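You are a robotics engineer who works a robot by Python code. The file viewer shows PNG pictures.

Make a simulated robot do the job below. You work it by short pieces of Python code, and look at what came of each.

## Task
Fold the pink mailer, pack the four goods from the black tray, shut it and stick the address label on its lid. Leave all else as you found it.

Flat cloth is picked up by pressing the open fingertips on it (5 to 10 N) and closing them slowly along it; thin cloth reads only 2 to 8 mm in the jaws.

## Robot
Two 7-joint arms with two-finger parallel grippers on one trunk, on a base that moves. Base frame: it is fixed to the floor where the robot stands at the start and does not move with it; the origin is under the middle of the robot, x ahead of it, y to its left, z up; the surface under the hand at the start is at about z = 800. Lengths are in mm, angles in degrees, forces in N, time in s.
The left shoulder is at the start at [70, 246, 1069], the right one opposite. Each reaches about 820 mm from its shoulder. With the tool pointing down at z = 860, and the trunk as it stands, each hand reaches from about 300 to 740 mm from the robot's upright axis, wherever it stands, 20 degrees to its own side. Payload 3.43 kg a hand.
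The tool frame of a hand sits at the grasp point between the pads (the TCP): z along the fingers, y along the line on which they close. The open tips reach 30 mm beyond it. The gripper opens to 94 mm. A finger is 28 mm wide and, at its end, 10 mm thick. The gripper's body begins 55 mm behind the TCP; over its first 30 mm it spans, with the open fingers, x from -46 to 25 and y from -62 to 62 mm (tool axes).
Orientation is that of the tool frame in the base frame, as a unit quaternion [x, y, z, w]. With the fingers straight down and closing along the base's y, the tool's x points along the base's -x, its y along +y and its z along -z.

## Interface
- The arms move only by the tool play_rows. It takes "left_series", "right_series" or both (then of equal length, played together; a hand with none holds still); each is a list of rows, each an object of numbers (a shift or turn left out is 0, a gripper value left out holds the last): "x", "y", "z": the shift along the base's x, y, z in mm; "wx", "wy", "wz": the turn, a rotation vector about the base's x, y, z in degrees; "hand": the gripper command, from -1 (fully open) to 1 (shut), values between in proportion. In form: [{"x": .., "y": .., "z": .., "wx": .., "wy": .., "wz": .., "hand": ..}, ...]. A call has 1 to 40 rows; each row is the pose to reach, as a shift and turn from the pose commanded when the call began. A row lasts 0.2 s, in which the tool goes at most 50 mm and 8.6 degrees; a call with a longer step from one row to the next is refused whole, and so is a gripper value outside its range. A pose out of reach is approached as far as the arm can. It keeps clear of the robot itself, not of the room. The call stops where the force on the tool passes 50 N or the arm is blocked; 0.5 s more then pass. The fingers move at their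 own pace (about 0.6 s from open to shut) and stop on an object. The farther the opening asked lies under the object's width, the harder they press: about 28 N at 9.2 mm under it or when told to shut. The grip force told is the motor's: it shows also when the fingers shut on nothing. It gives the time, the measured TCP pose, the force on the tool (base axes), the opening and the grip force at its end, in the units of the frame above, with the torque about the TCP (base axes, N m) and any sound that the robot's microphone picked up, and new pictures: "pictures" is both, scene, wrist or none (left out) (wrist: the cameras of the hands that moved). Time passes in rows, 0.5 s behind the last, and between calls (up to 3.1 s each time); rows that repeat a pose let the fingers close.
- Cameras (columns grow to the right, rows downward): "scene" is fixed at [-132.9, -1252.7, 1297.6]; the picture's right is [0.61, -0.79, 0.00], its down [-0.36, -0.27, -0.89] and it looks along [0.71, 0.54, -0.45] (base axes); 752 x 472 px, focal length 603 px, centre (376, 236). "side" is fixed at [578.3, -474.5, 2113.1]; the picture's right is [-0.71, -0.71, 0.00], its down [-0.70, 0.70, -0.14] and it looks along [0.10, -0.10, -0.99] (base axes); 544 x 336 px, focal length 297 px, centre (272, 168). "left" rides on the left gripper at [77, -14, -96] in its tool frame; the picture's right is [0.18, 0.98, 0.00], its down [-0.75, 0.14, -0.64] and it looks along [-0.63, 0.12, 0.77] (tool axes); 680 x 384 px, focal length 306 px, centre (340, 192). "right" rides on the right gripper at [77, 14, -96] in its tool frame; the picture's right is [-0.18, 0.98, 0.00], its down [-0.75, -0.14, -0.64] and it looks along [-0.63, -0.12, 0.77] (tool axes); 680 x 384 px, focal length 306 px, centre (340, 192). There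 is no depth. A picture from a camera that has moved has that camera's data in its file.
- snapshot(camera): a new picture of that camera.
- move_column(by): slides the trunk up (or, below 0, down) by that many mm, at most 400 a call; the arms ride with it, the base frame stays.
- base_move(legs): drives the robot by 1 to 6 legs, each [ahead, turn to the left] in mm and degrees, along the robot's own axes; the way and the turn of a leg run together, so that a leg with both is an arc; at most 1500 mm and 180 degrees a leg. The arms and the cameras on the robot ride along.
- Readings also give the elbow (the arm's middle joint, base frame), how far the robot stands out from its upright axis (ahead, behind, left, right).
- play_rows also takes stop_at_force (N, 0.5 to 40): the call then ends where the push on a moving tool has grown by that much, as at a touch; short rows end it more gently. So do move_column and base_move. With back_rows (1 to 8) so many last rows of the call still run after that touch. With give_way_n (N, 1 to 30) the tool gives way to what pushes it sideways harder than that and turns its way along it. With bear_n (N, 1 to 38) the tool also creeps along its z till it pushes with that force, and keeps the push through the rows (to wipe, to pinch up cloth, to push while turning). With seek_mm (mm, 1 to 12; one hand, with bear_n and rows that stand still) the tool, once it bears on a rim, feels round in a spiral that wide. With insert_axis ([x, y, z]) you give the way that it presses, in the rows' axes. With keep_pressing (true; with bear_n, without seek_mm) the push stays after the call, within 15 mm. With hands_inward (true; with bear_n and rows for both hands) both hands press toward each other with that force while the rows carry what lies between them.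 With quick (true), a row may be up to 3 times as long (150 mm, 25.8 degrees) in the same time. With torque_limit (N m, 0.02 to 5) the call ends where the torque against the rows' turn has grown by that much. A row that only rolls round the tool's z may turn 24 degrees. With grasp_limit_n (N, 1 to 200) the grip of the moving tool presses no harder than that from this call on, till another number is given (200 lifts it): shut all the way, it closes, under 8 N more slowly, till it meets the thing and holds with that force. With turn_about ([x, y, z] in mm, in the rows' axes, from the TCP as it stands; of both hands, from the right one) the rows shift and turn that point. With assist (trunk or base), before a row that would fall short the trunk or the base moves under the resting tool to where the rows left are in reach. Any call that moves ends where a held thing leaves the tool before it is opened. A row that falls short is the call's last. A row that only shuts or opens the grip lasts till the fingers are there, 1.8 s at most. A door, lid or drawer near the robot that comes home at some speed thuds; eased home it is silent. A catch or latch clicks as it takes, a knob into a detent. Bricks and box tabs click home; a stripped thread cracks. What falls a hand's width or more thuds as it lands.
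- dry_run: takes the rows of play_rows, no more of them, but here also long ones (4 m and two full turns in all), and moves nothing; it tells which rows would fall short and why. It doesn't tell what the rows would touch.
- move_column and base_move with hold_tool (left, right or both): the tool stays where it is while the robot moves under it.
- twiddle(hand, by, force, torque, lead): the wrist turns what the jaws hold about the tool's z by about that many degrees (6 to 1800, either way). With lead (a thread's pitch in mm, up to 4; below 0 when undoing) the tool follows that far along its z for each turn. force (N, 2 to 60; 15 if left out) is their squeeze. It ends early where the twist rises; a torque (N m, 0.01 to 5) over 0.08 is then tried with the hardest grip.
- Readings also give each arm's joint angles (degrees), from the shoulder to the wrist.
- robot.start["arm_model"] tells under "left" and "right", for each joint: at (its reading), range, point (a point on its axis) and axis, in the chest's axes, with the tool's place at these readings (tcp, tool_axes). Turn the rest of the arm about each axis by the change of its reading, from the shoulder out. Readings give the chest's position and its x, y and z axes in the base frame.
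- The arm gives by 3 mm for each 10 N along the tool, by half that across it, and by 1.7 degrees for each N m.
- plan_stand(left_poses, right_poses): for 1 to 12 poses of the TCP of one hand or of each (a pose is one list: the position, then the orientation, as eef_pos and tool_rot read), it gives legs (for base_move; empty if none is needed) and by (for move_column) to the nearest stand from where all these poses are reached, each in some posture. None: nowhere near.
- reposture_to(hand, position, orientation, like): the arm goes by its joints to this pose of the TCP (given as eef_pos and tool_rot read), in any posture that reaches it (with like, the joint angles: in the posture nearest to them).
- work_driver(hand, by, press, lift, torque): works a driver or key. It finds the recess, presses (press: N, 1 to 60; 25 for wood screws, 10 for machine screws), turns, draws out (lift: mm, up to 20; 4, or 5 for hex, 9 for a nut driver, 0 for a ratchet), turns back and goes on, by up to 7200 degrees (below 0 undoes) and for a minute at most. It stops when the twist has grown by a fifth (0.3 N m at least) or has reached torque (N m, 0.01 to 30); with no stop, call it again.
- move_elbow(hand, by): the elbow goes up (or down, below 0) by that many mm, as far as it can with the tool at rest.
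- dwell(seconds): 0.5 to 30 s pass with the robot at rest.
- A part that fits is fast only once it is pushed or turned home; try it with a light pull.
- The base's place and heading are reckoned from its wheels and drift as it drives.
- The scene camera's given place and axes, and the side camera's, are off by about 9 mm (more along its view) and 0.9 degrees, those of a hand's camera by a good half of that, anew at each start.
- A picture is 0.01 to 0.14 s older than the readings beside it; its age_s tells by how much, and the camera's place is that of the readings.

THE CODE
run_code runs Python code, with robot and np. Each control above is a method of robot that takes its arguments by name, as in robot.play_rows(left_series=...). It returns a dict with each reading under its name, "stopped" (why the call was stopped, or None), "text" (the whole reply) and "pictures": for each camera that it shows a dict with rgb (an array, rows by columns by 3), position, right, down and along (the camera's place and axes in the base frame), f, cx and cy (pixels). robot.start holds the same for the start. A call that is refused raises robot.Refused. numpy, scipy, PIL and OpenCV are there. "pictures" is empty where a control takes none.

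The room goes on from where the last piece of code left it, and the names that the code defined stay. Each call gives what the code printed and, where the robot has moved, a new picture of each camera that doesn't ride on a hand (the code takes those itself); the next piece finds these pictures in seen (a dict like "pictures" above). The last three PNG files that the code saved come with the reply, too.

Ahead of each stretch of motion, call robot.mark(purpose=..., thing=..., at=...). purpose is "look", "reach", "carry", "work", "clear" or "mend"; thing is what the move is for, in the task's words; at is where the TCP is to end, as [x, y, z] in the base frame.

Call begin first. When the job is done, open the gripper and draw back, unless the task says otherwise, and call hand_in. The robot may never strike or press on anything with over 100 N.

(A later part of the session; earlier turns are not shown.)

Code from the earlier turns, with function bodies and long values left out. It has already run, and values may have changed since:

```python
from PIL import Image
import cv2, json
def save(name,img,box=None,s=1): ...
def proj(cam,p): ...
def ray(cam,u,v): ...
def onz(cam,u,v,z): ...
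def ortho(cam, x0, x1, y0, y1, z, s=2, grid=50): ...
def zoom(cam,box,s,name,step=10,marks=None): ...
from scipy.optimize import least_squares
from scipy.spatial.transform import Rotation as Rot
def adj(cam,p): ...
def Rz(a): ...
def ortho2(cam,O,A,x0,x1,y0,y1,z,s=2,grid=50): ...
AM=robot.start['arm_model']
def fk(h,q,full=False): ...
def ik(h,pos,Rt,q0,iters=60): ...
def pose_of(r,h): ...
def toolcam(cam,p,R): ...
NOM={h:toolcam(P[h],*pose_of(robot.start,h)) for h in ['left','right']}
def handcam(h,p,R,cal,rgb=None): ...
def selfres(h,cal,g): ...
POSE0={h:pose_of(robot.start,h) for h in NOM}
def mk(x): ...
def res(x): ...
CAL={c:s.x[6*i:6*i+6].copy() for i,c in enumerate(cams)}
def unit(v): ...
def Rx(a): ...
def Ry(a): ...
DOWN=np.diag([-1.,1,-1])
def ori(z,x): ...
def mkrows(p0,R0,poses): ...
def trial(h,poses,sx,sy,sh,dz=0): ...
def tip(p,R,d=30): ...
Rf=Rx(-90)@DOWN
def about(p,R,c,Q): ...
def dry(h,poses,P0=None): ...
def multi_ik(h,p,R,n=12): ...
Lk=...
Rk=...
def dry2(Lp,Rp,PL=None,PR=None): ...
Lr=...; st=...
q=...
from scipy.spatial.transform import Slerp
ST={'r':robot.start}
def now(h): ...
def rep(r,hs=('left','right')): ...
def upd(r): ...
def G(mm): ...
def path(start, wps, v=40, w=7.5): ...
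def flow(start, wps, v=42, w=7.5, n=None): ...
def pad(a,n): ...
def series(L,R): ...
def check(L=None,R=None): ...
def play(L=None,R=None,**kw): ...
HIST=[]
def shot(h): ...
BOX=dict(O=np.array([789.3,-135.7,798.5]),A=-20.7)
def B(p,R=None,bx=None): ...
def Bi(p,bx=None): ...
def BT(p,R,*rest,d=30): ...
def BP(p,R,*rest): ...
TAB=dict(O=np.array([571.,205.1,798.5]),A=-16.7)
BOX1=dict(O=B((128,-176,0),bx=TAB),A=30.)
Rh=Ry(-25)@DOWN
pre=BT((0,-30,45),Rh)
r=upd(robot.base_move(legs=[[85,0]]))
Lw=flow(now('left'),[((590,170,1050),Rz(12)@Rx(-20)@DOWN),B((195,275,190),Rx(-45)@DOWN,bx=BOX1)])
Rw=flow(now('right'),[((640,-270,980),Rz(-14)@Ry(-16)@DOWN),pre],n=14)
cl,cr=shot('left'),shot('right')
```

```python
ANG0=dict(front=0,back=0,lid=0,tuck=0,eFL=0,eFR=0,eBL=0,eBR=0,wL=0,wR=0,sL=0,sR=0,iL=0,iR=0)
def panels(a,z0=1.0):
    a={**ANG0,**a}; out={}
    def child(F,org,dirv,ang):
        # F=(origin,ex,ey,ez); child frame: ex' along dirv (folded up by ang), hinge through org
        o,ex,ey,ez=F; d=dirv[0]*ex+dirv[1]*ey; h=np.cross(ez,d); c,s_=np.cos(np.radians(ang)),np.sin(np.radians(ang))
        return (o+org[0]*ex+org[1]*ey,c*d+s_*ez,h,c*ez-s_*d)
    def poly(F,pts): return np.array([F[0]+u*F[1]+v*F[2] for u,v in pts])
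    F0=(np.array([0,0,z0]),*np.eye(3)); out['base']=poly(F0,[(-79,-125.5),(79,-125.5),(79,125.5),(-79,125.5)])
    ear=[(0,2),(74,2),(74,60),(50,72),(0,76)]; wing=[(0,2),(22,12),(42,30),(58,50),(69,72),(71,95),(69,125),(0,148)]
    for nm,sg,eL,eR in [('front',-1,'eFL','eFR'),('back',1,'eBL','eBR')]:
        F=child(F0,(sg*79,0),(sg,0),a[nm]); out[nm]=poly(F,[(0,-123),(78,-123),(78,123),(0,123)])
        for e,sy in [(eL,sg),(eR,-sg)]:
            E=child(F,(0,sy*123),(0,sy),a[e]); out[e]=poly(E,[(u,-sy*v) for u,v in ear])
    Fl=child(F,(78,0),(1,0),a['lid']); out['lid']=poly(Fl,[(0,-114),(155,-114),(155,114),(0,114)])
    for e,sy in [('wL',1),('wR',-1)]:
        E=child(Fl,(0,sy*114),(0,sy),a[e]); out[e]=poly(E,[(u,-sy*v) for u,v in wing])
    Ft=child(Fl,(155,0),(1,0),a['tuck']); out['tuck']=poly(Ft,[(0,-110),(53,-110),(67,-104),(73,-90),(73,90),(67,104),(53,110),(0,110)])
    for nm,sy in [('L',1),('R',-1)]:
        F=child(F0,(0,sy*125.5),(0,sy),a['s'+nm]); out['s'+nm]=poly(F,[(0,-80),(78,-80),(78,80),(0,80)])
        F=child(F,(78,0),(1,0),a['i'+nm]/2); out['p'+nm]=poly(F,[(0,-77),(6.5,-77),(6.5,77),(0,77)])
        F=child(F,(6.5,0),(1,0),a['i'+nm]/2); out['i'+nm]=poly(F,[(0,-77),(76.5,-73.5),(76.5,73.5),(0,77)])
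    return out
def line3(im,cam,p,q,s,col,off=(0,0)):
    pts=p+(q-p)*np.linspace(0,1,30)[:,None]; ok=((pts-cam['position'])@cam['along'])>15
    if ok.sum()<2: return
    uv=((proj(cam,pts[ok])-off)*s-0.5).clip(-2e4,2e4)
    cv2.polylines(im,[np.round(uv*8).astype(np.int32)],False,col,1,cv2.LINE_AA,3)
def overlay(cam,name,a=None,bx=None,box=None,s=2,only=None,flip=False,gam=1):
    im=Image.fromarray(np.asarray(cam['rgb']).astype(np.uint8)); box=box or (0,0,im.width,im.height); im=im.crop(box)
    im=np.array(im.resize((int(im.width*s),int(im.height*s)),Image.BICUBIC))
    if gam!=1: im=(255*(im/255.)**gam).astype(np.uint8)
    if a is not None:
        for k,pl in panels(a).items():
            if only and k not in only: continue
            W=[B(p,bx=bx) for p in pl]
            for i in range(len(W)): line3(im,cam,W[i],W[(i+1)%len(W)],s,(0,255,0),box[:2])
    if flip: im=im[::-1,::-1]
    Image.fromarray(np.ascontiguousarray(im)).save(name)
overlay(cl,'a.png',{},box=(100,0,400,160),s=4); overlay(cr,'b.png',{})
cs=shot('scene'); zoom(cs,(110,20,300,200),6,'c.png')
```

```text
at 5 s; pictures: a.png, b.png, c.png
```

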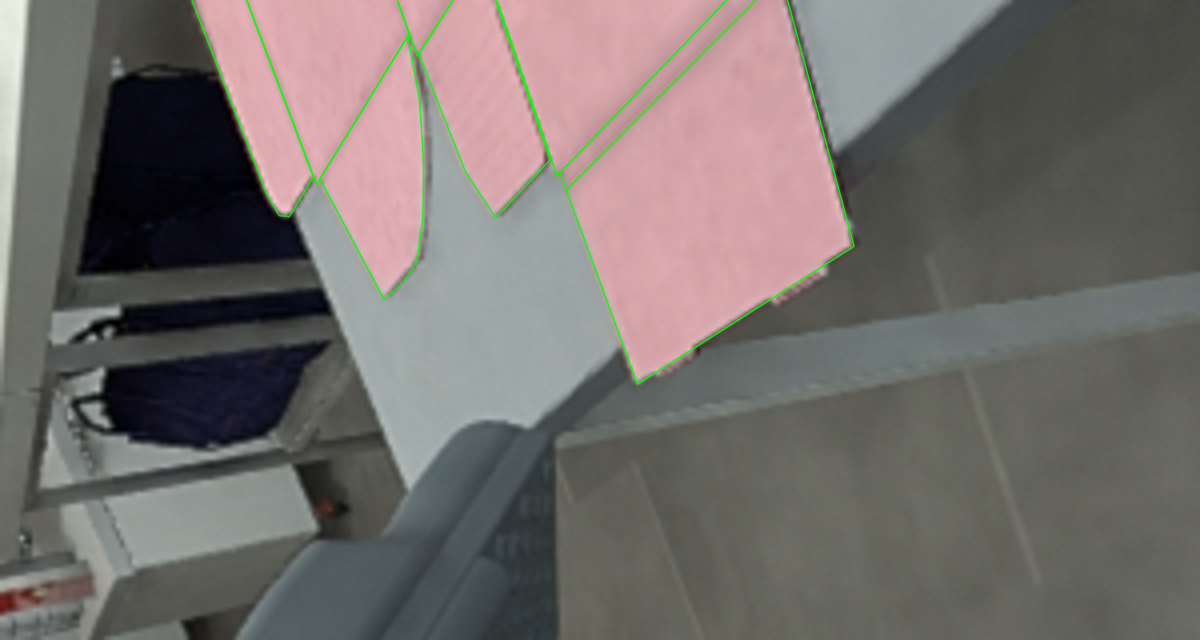

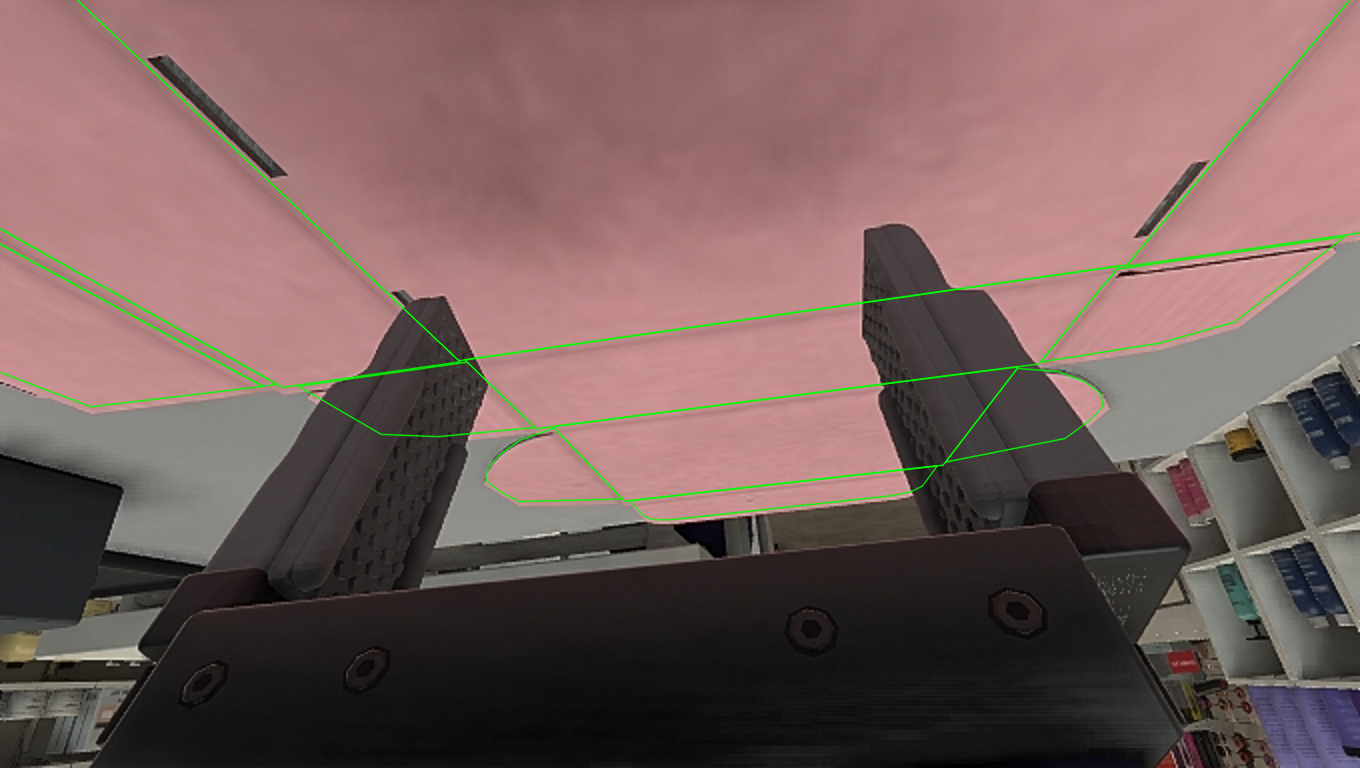

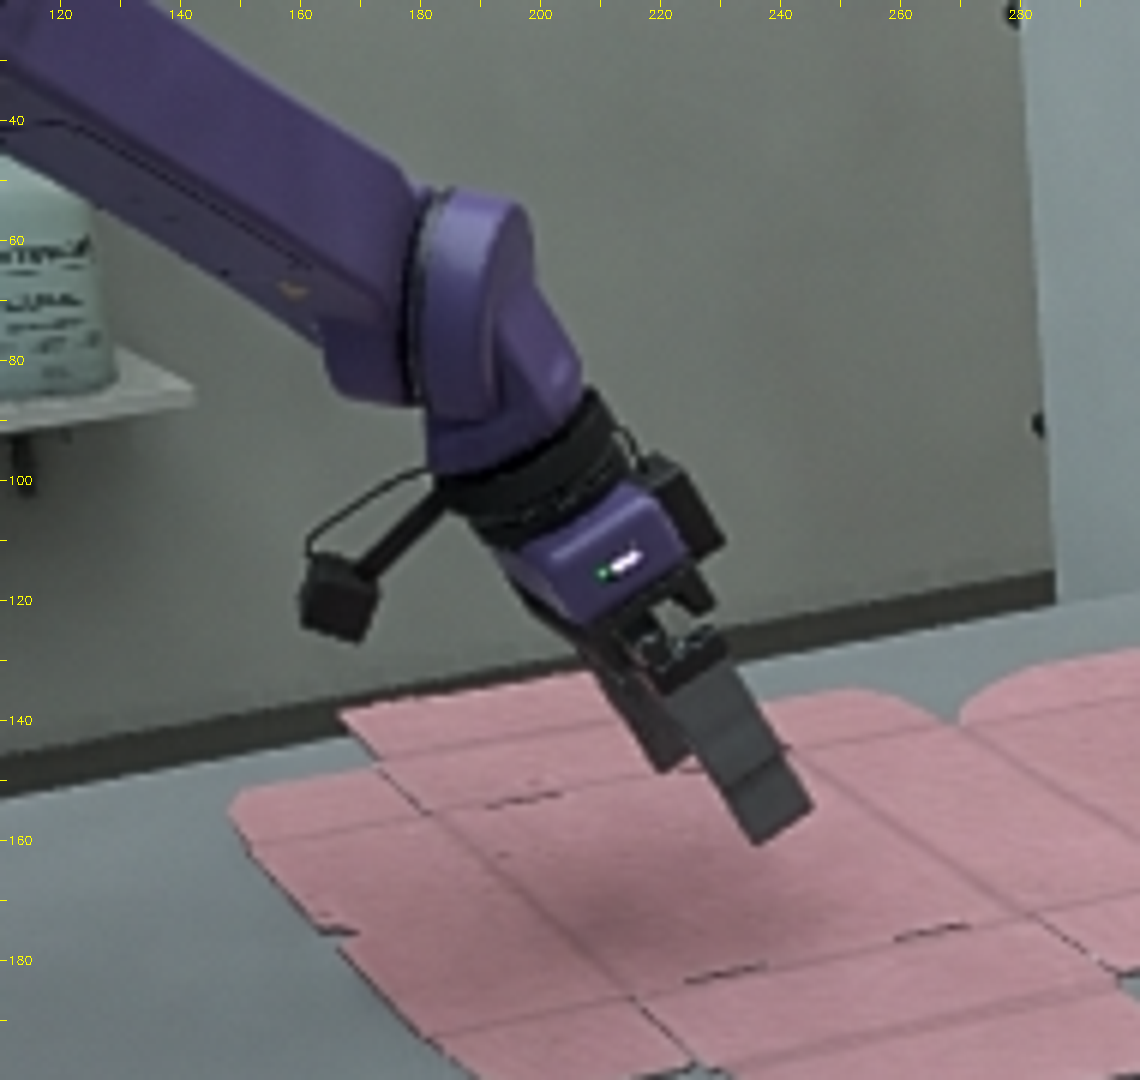

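```python
p,R=now('right')
robot.mark(purpose='reach',thing='pink mailer',at=(p-[0,0,38]).tolist())
Rw=[(p-[0,0,d],R,None) for d in [15,28,32,34,36,37.5,39,40.5,42,43.5]]
r=play(None,Rw,stop_at_force=3)
p,R=now('right'); print('tip corners',[p+R@np.array([13.4,y,29.3]) for y in (-51,51)])
overlay(shot('right'),'a.png',{})
```

```text
t 7.6 stopped: stopped in row 8 (right hand): the force on the tool changed by as much as was asked; the commanded pose now lies on the row's line, as far along as the tool got
  right p [763.6, -160.6, 836.9] F [0.4, -0.3, 1.4] M [-0.02, 0.02, 0.02] gap 94.1 0.0 q [121.5, -15.7, -0.6, 68.7, -1.3, -36.6, 52.9]
  * right joints allow a turn about the tool's z of: [40.0, -260.0]
  * stopped in row 8 (right hand): the force on the tool changed by as much as was asked; the commanded pose now lies on the row's line, as far along as the tool got
tip corners [array([ 745.9, -208.4,  804.7]), array([ 781.9, -113. ,  804.7])]
at 8 s; pictures: scene, side, a.png
```

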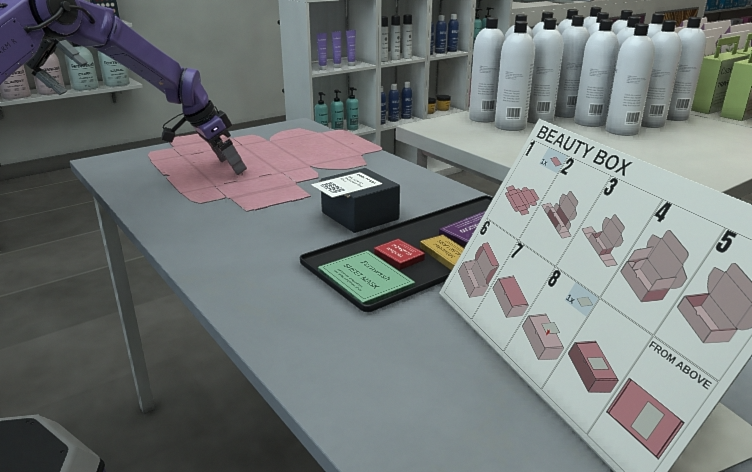

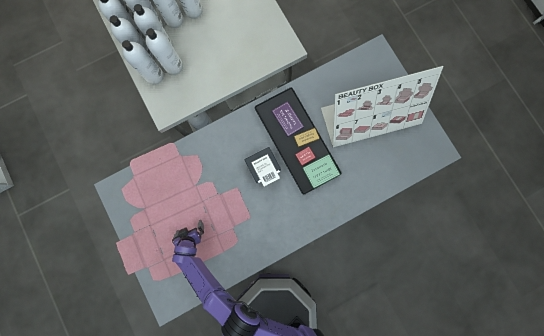

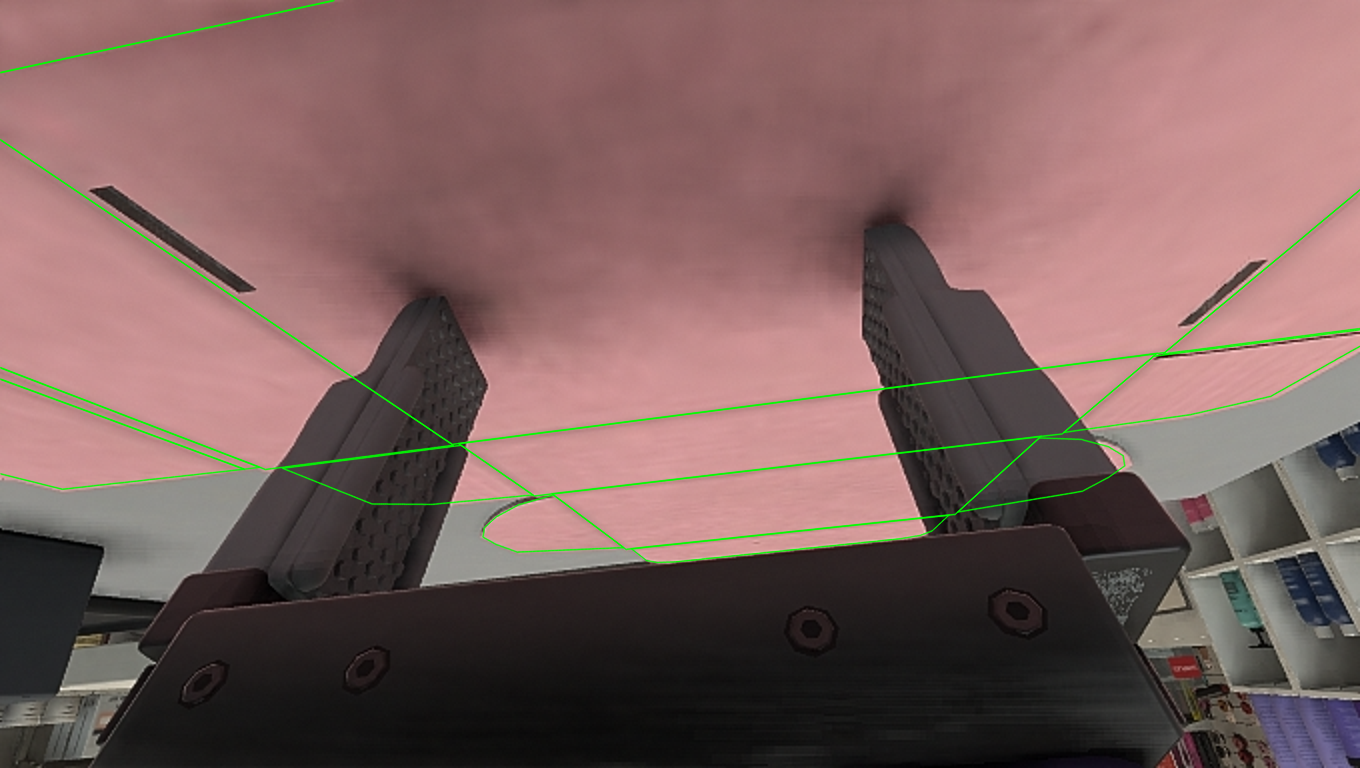

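```python
p,R=now('right'); pb=Bi(p); Rb=Rz(BOX['A']).T@R
Rw=[(p,R,None)]*2
N=20
for k in range(1,N+1):
    u=k/N; u=0.5*u+0.5*(3*u*u-2*u**3)
    bx=dict(O=BOX['O']*(1-u)+BOX1['O']*u,A=BOX['A']*(1-u)+BOX1['A']*u)
    Rw.append(B(pb,Rb,bx=bx)+(None,))
robot.mark(purpose='carry',thing='pink mailer',at=Rw[-1][0].tolist())
if check(None,Rw): r=play(None,Rw,bear_n=6,keep_pressing=True)
BOX0=dict(BOX); BOX.update(BOX1)
cr=shot('right'); cl=shot('left'); cd=shot('side')
overlay(cr,'a.png',{}); overlay(cl,'b.png',{}); overlay(cd,'c.png',{},box=(60,130,300,336),s=5)
```

```text
dry 0 22 every row is in reach
t 12.6 stopped: None
  right p [649.4, -38.9, 834.6] F [2.7, -2.4, 11.3] M [0.04, 0.01, -0.27] gap 93.5 0.0 q [134.0, -6.9, 21.6, 96.7, -21.0, -15.9, 15.4]
  * right joints allow a turn about the tool's z of: [100.0, -230.0]
at 13 s; pictures: scene, side, a.png, b.png, c.png
```

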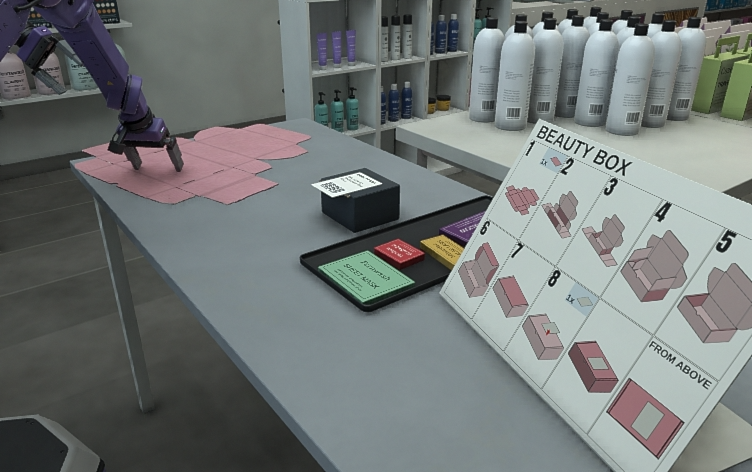

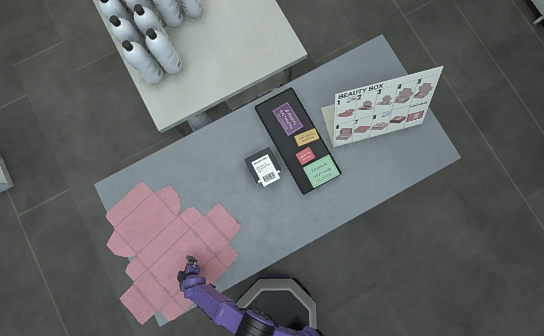

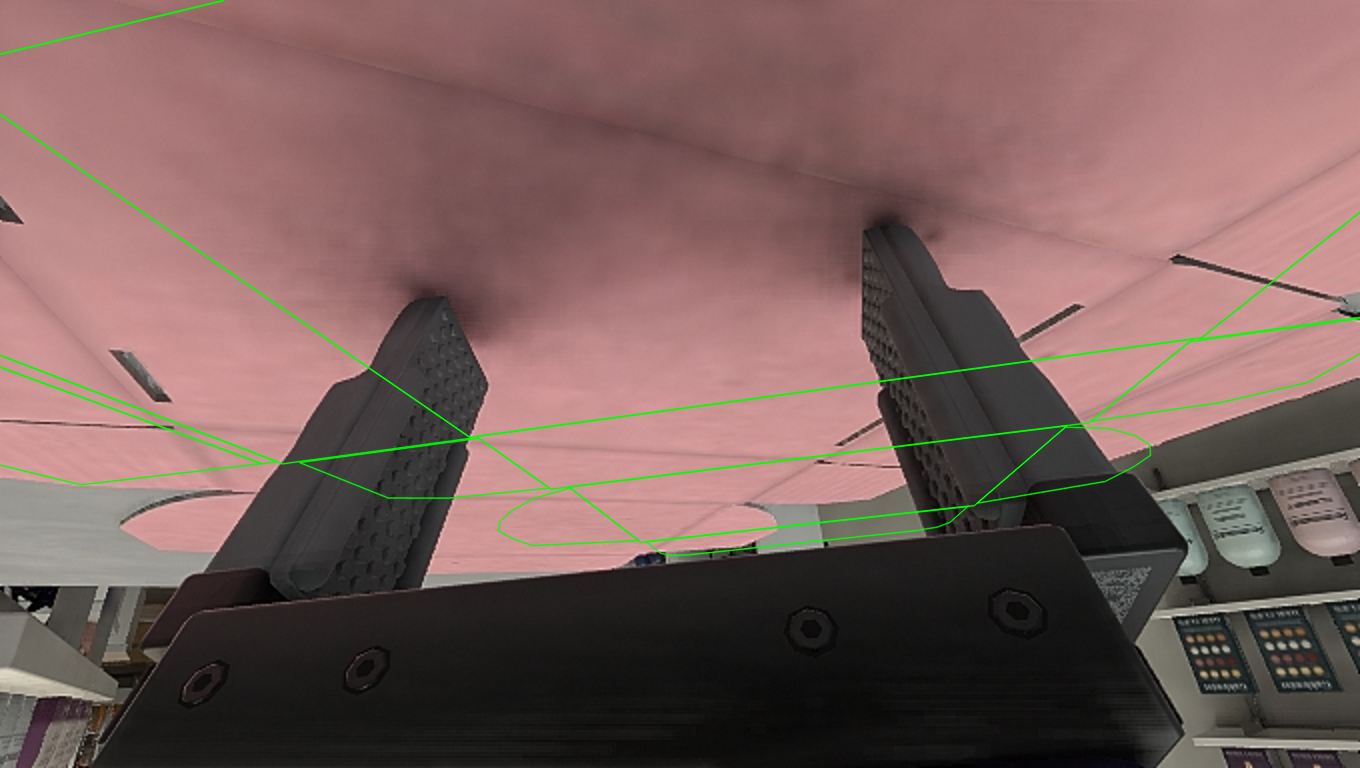

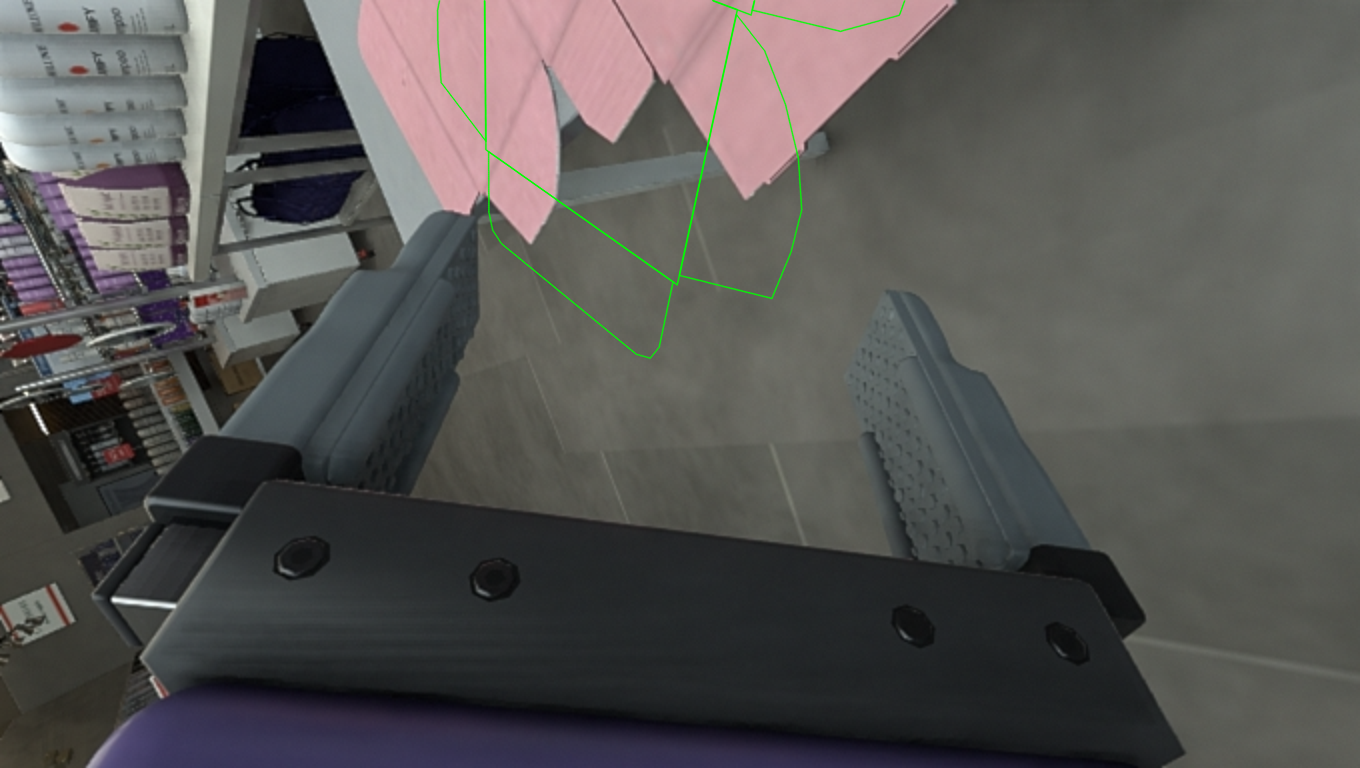

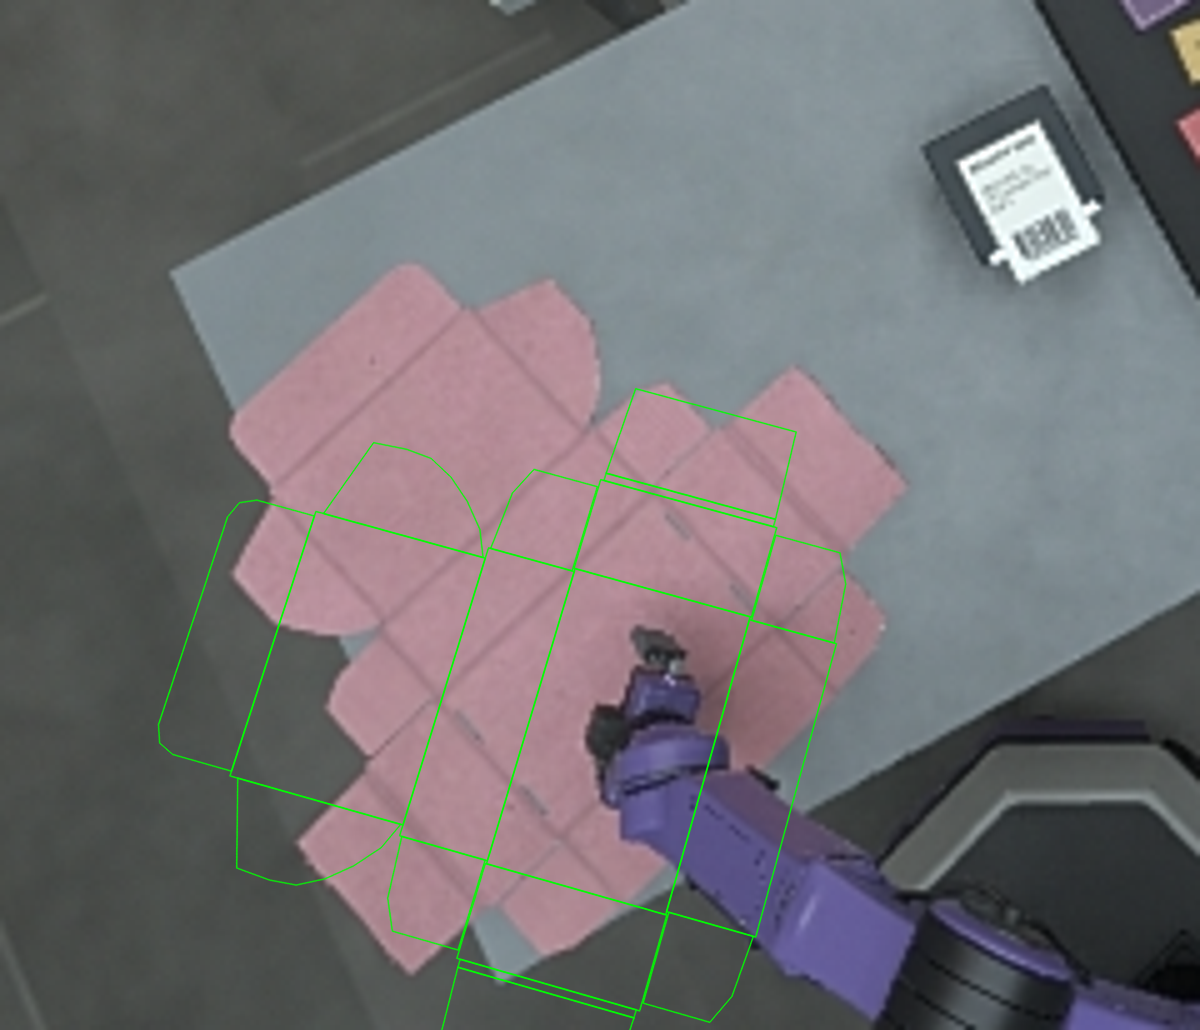

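```python
def fitbox(items,a0={},free=(),fz=False,fix=False,prior=None,bx0=None):
    # items: (cam, point or (panel,idx), (u,v), sigma)
    bx0=bx0 or BOX
    def un(x):
        bx=dict(O=bx0['O']+np.array([x[0],x[1],x[3]]),A=bx0['A']+x[2]); a={**a0,**{k:x[4+i] for i,k in enumerate(free)}}; return bx,a
    def f(x,raw=False):
        bx,a=un(x); pn=panels(a); r=[]
        for it in items:
            cam,pt,uv=it[:3]; sg=it[3] if len(it)>3 else 1
            q=pn[pt[0]][pt[1]] if isinstance(pt[0],str) else np.asarray(pt,float)
            r+=list((proj(cam,B(q,bx=bx))-uv)/(1 if raw else sg))
        if raw: return np.array(r).reshape(-1,2)
        pr=prior or (1e-3 if fix else 1e3)
        return np.r_[r,x[0]/pr,x[1]/pr,x[2]/pr*2,x[3]/(3 if fz else 1e-3)]
    s=least_squares(f,np.r_[0,0,0,0,[a0.get(k,0) for k in free]].astype(float),loss='soft_l1')
    bx,a=un(s.x); print('box',bx,{k:round(float(a[k]),1) for k in free}); print(np.round(f(s.x,True),1).tolist()); return bx,a
it=[(cr,(-80.5,124.5,1.5),(585.5,129.5)),(cr,(80.5,124.5,1.5),(408.5,230.5)),(cr,(80.5,-124.5,1.5),(86,213.5)),
    (cr,(26.5,-119.5,1.5),(59,175.2)),(cr,(57.5,-119.5,1.5),(81,200.5)),(cr,(-57.5,119.5,1.5),(539.5,153)),(cr,(57.5,119.5,1.5),(419.5,222)),
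    (cl,('iL',2),(373,99.5),1.5),(cl,('wL',6),(265.5,121.5),1.5),(cl,('eBL',1),(327,36),1.5)]
print(panels({})['iL'],panels({})['eBL'])
it[7]=(cl,('iL',1),(373,99.5),1.5)
bx,_=fitbox(it,fz=True,bx0=dict(O=np.array([690,10,799.]),A=-3))
BOX.update(bx); print('in table frame',Bi(BOX['O'],TAB),'hand',Bi(now('right')[0]))
p,R=now('right'); print([Bi(p+R@np.array([13.4,y,29.3])) for y in (-51,51)])
overlay(cr,'a.png',{}); overlay(cl,'b.png',{},box=(130,0,500,160),s=4); overlay(cd,'c.png',{},box=(60,130,300,336),s=5)
```

```text
[[ 77.  210.    1. ]
 [ 73.5 286.5   1. ]
 [-73.5 286.5   1. ]
 [-77.  210.    1. ]] [[ 81. 123.   1.]
 [ 81. 197.   1.]
 [139. 197.   1.]
 [151. 173.   1.]
 [155. 123.   1.]]
box {'O': array([698.7, -36.8, 798.6]), 'A': np.float64(-0.8727359636882261)} {}
[[0.8, -0.1], [1.0, 0.1], [-2.6, 0.1], [0.6, 0.7], [-0.3, -0.3], [-1.5, -0.7], [-0.3, 0.0], [-0.0, 1.5], [-0.3, 1.7], [2.2, 1.8]]
in table frame [ 191.8 -195.     0.1] hand [-49.3  -2.9  36. ]
[array([-23.2, -46.7,   3.8]), array([-74.4,  41.5,   3.8])]
at 13 s; pictures: a.png, b.png, c.png
```

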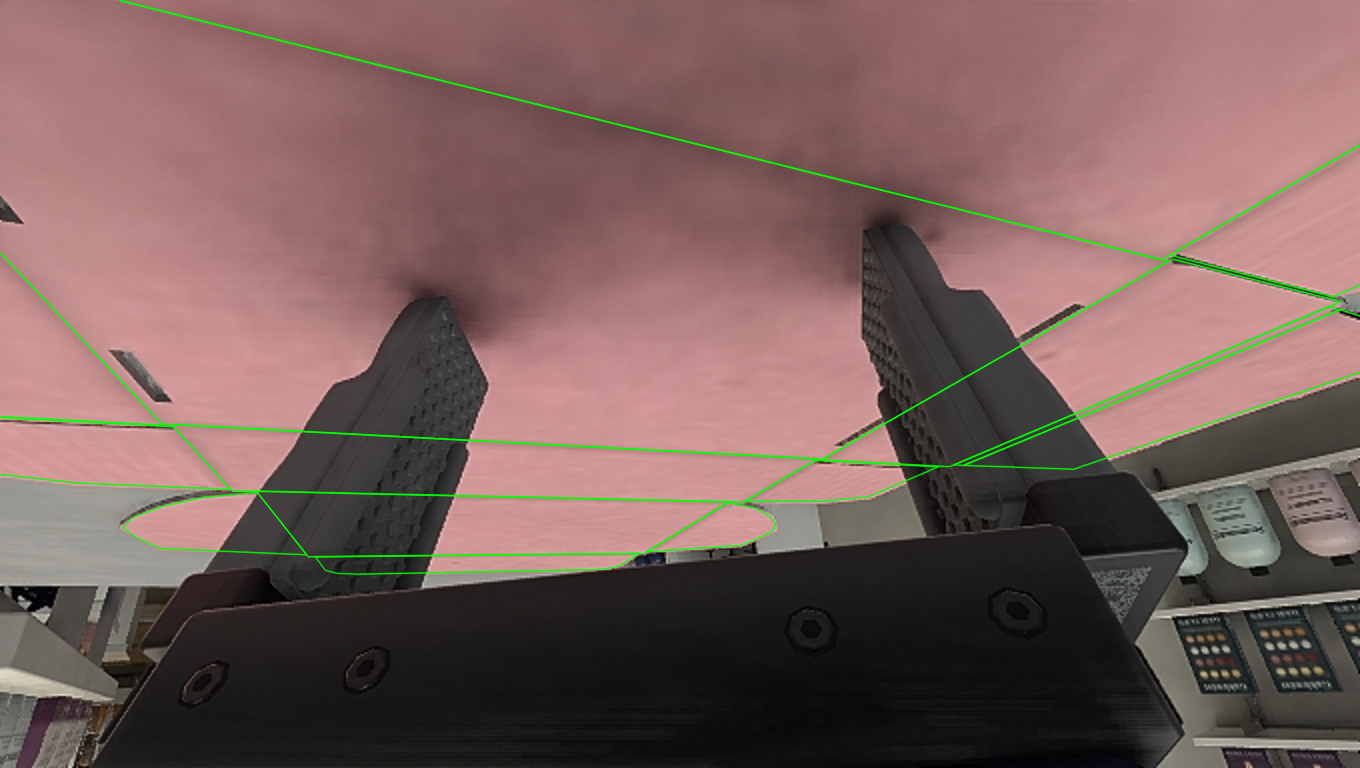

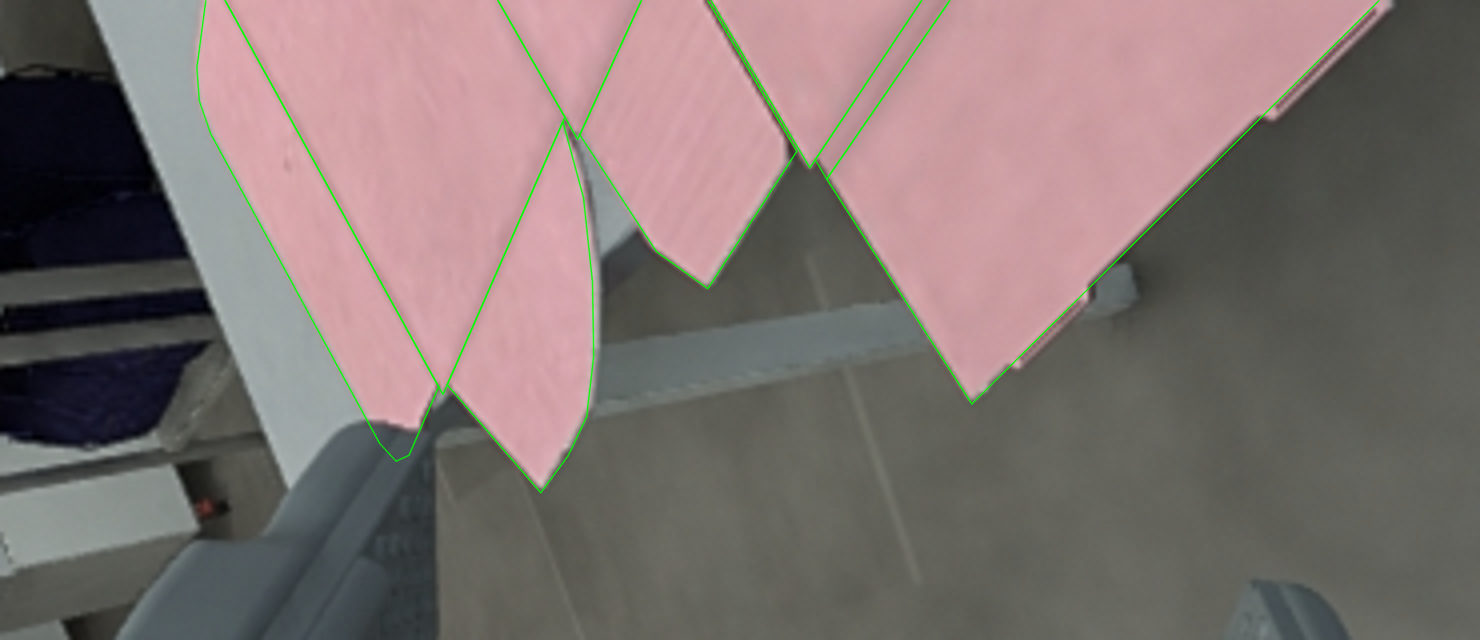

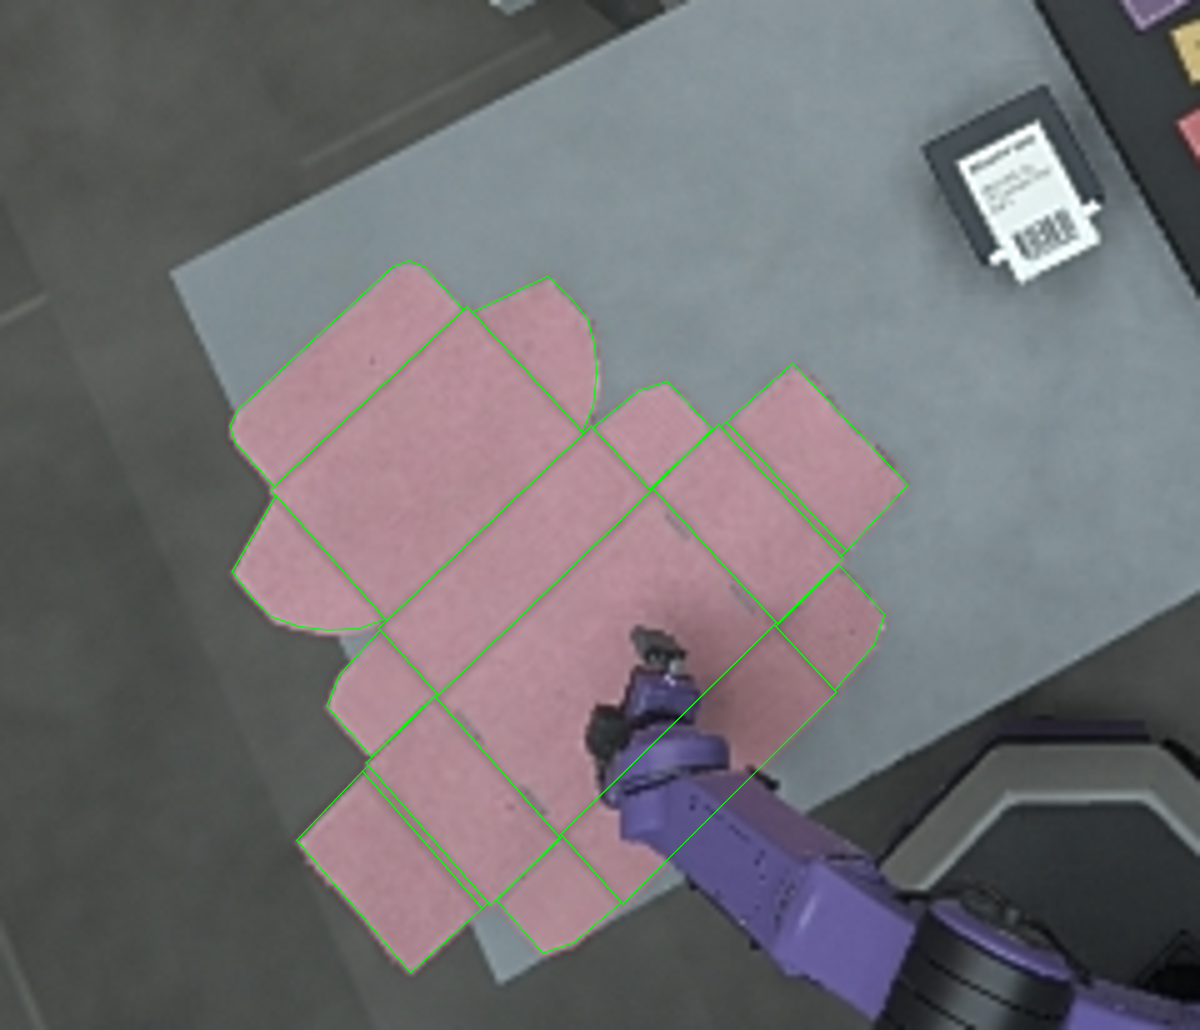

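```python
BOX['O'][2]=800; TAB['O'][2]=800
Rg=Rz(30)@Rx(-90)@DOWN; pg=np.array([0,276,0.6])
robot.mark(purpose='reach',thing='pink mailer, left flap',at=B(pg).tolist())
Lw=flow(now('left'),[BP(pg-Rg[:,2]*85+[0,0,60],Rz(30)@Rx(-78)@DOWN,G(50)),BP(pg-Rg[:,2]*68,Rg,G(50)),BP(pg,Rg,G(50))],v=32)
p,R=now('right'); Rw=path((p,R),[(p+[0,0,14],R)],v=5)
if check(Lw,Rw): play(Lw,Rw)
cl=shot('left'); overlay(cl,'a.png',{})
```

```text
dry 11 3 every row is in reach
t 15.3 stopped: None
  left p [706.0, 240.3, 798.7] F [-0.6, -0.1, 0.3] M [-0.02, 0.0, -0.04] gap 49.8 0.1 q [79.4, 48.7, 56.2, 66.5, 63.3, -68.0, -32.1]
  right p [647.9, -38.3, 843.6] F [0.2, -0.5, 0.5] M [-0.01, 0.0, 0.03] gap 94.1 0.1 q [135.2, -6.2, 22.4, 97.2, -20.7, -17.5, 15.2]
  * left joints allow a turn about the tool's z of: [150.0, -200.0]
  * right joints allow a turn about the tool's z of: [90.0, -230.0]
at 15 s; pictures: scene, side, a.png
```

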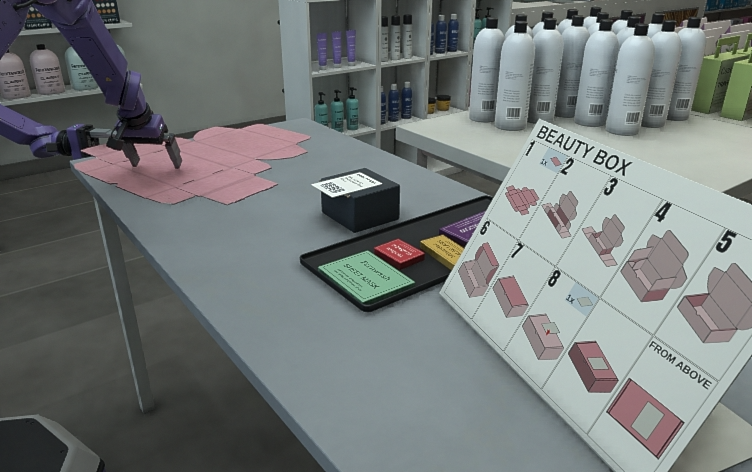

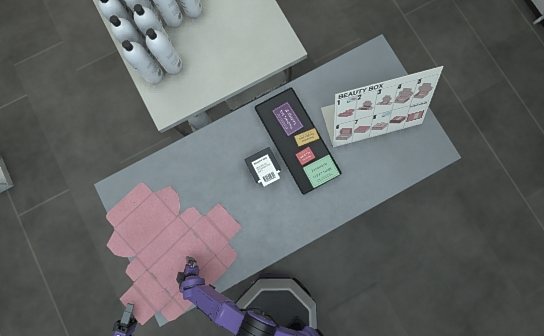

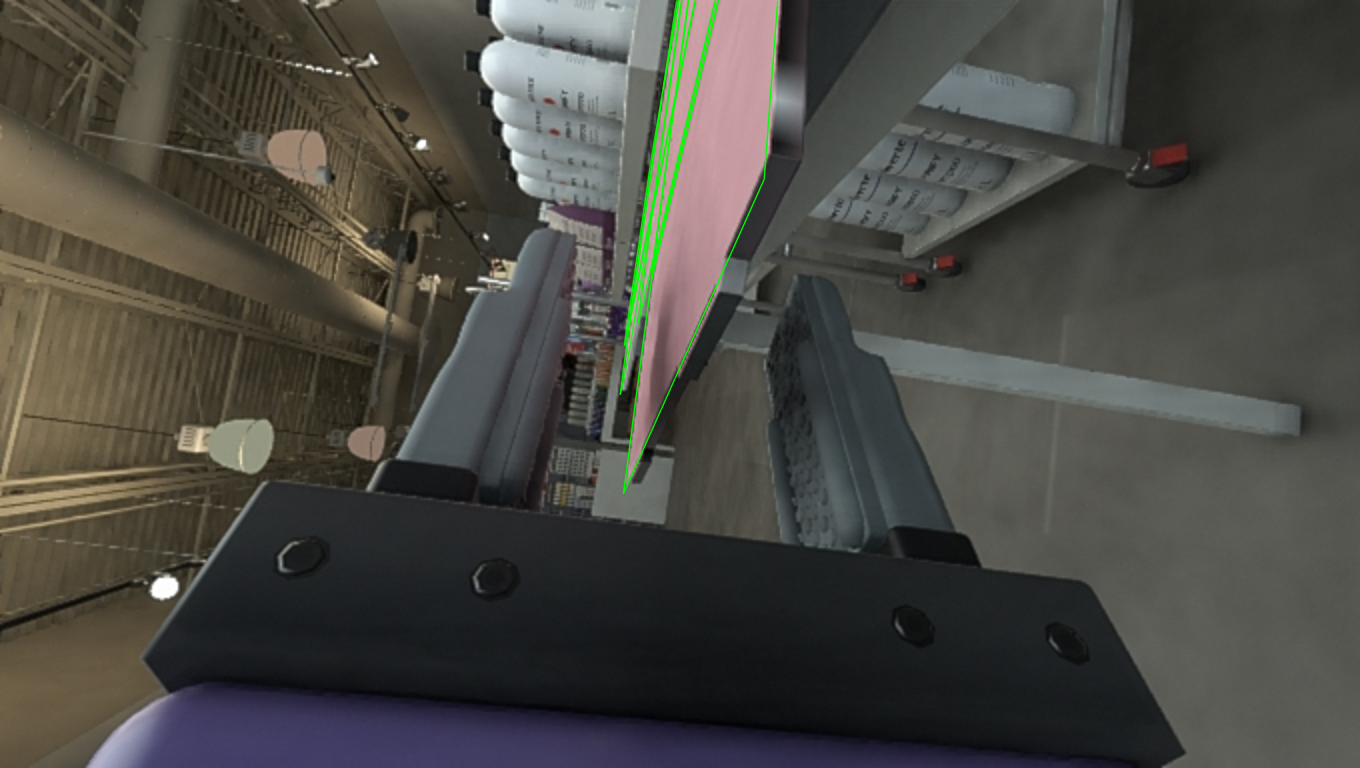

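```python
CMD={'left':(np.array([706.2,240.9,799.7]),B(pg,Rg)[1]),'right':now('right')}
def cmd(h): return CMD[h]
def series(L,R):
    kw={}
    if L and R: n=max(len(L),len(R)); L=pad(L,n); R=pad(R,n)
    if L: kw['left_series']=mkrows(*cmd('left'),L)
    if R: kw['right_series']=mkrows(*cmd('right'),R)
    return kw
def play(L=None,R=None,**kw):
    r=upd(robot.play_rows(**series(L,R),**kw))
    for h,a in (('left',L),('right',R)):
        if not a: continue
        p,Rm=now(h); e=p-a[-1][0]; ea=np.degrees(Rot.from_matrix(Rm@a[-1][1].T).as_rotvec())
        print(h,'miss',e,ea)
        CMD[h]=now(h) if (r['stopped'] or 'bear_n' in kw or 'give_way_n' in kw) else (np.array(a[-1][0],float),a[-1][1])
    rep(r,[h for h,a in (('left',L),('right',R)) if a]); return r
def resync(*hs):
    for h in hs or ('left','right'): CMD[h]=now(h)
p,R=cmd('left'); p=p+[0,0,1.8]
robot.mark(purpose='reach',thing='pink mailer, left flap',at=p.tolist())
play([(p,R,1.0)]*3)
BOX1=dict(O=B((125,-168,0),bx=TAB),A=30.)
pb=Bi(p); Rb=Rz(BOX['A']).T@R; Lw=[]; N=12
for k in range(1,N+1):
    u=k/N; u=0.5*u+0.5*(3*u*u-2*u**3)
    bx=dict(O=BOX['O']*(1-u)+BOX1['O']*u+Rz(TAB['A'])@np.array([-4,12,0])*np.sin(np.pi*u),A=BOX['A']*(1-u)+BOX1['A']*u)
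    q,Q=B(pb,Rb,bx=bx); Lw.append((q,Q,None))
    print([Bi(q+Q@np.array([x,0,30]),TAB)[:2].round().tolist() for x in (-14,14)],end=' ')
robot.mark(purpose='carry',thing='pink mailer',at=Lw[-1][0].tolist())
if ST['r']['left_finger_gap']<6 and check(Lw): 
    play(Lw); BOX.update(BOX1)
cr=shot('right'); cd=shot('side')
overlay(cr,'a.png',{}); overlay(cd,'c.png',{},box=(60,130,300,336),s=5)
```

```text
left miss [-0.9 -0.8  0.3] [-0.1  0.1  0. ]
t 16.0 stopped: None
  left p [705.3, 240.1, 801.8] F [-1.0, 0.5, 0.5] M [-0.05, 0.0, 0.07] gap 6.4 28.2 q [79.7, 49.1, 56.1, 67.2, 63.3, -67.5, -32.3]
  * left joints allow a turn about the tool's z of: [150.0, -200.0]
[[139.0, 64.0], [120.0, 44.0]] [[124.0, 67.0], [106.0, 45.0]] [[107.0, 69.0], [89.0, 47.0]] [[87.0, 70.0], [71.0, 47.0]] [[67.0, 70.0], [52.0, 46.0]] [[46.0, 67.0], [33.0, 43.0]] [[26.0, 63.0], [14.0, 38.0]] [[8.0, 57.0], [-3.0, 31.0]] [[-8.0, 50.0], [-18.0, 24.0]] [[-23.0, 43.0], [-31.0, 16.0]] [[-34.0, 37.0], [-41.0, 10.0]] [[-42.0, 32.0], [-49.0, 4.0]]
at 16 s; pictures: scene, side, a.png, c.png
```

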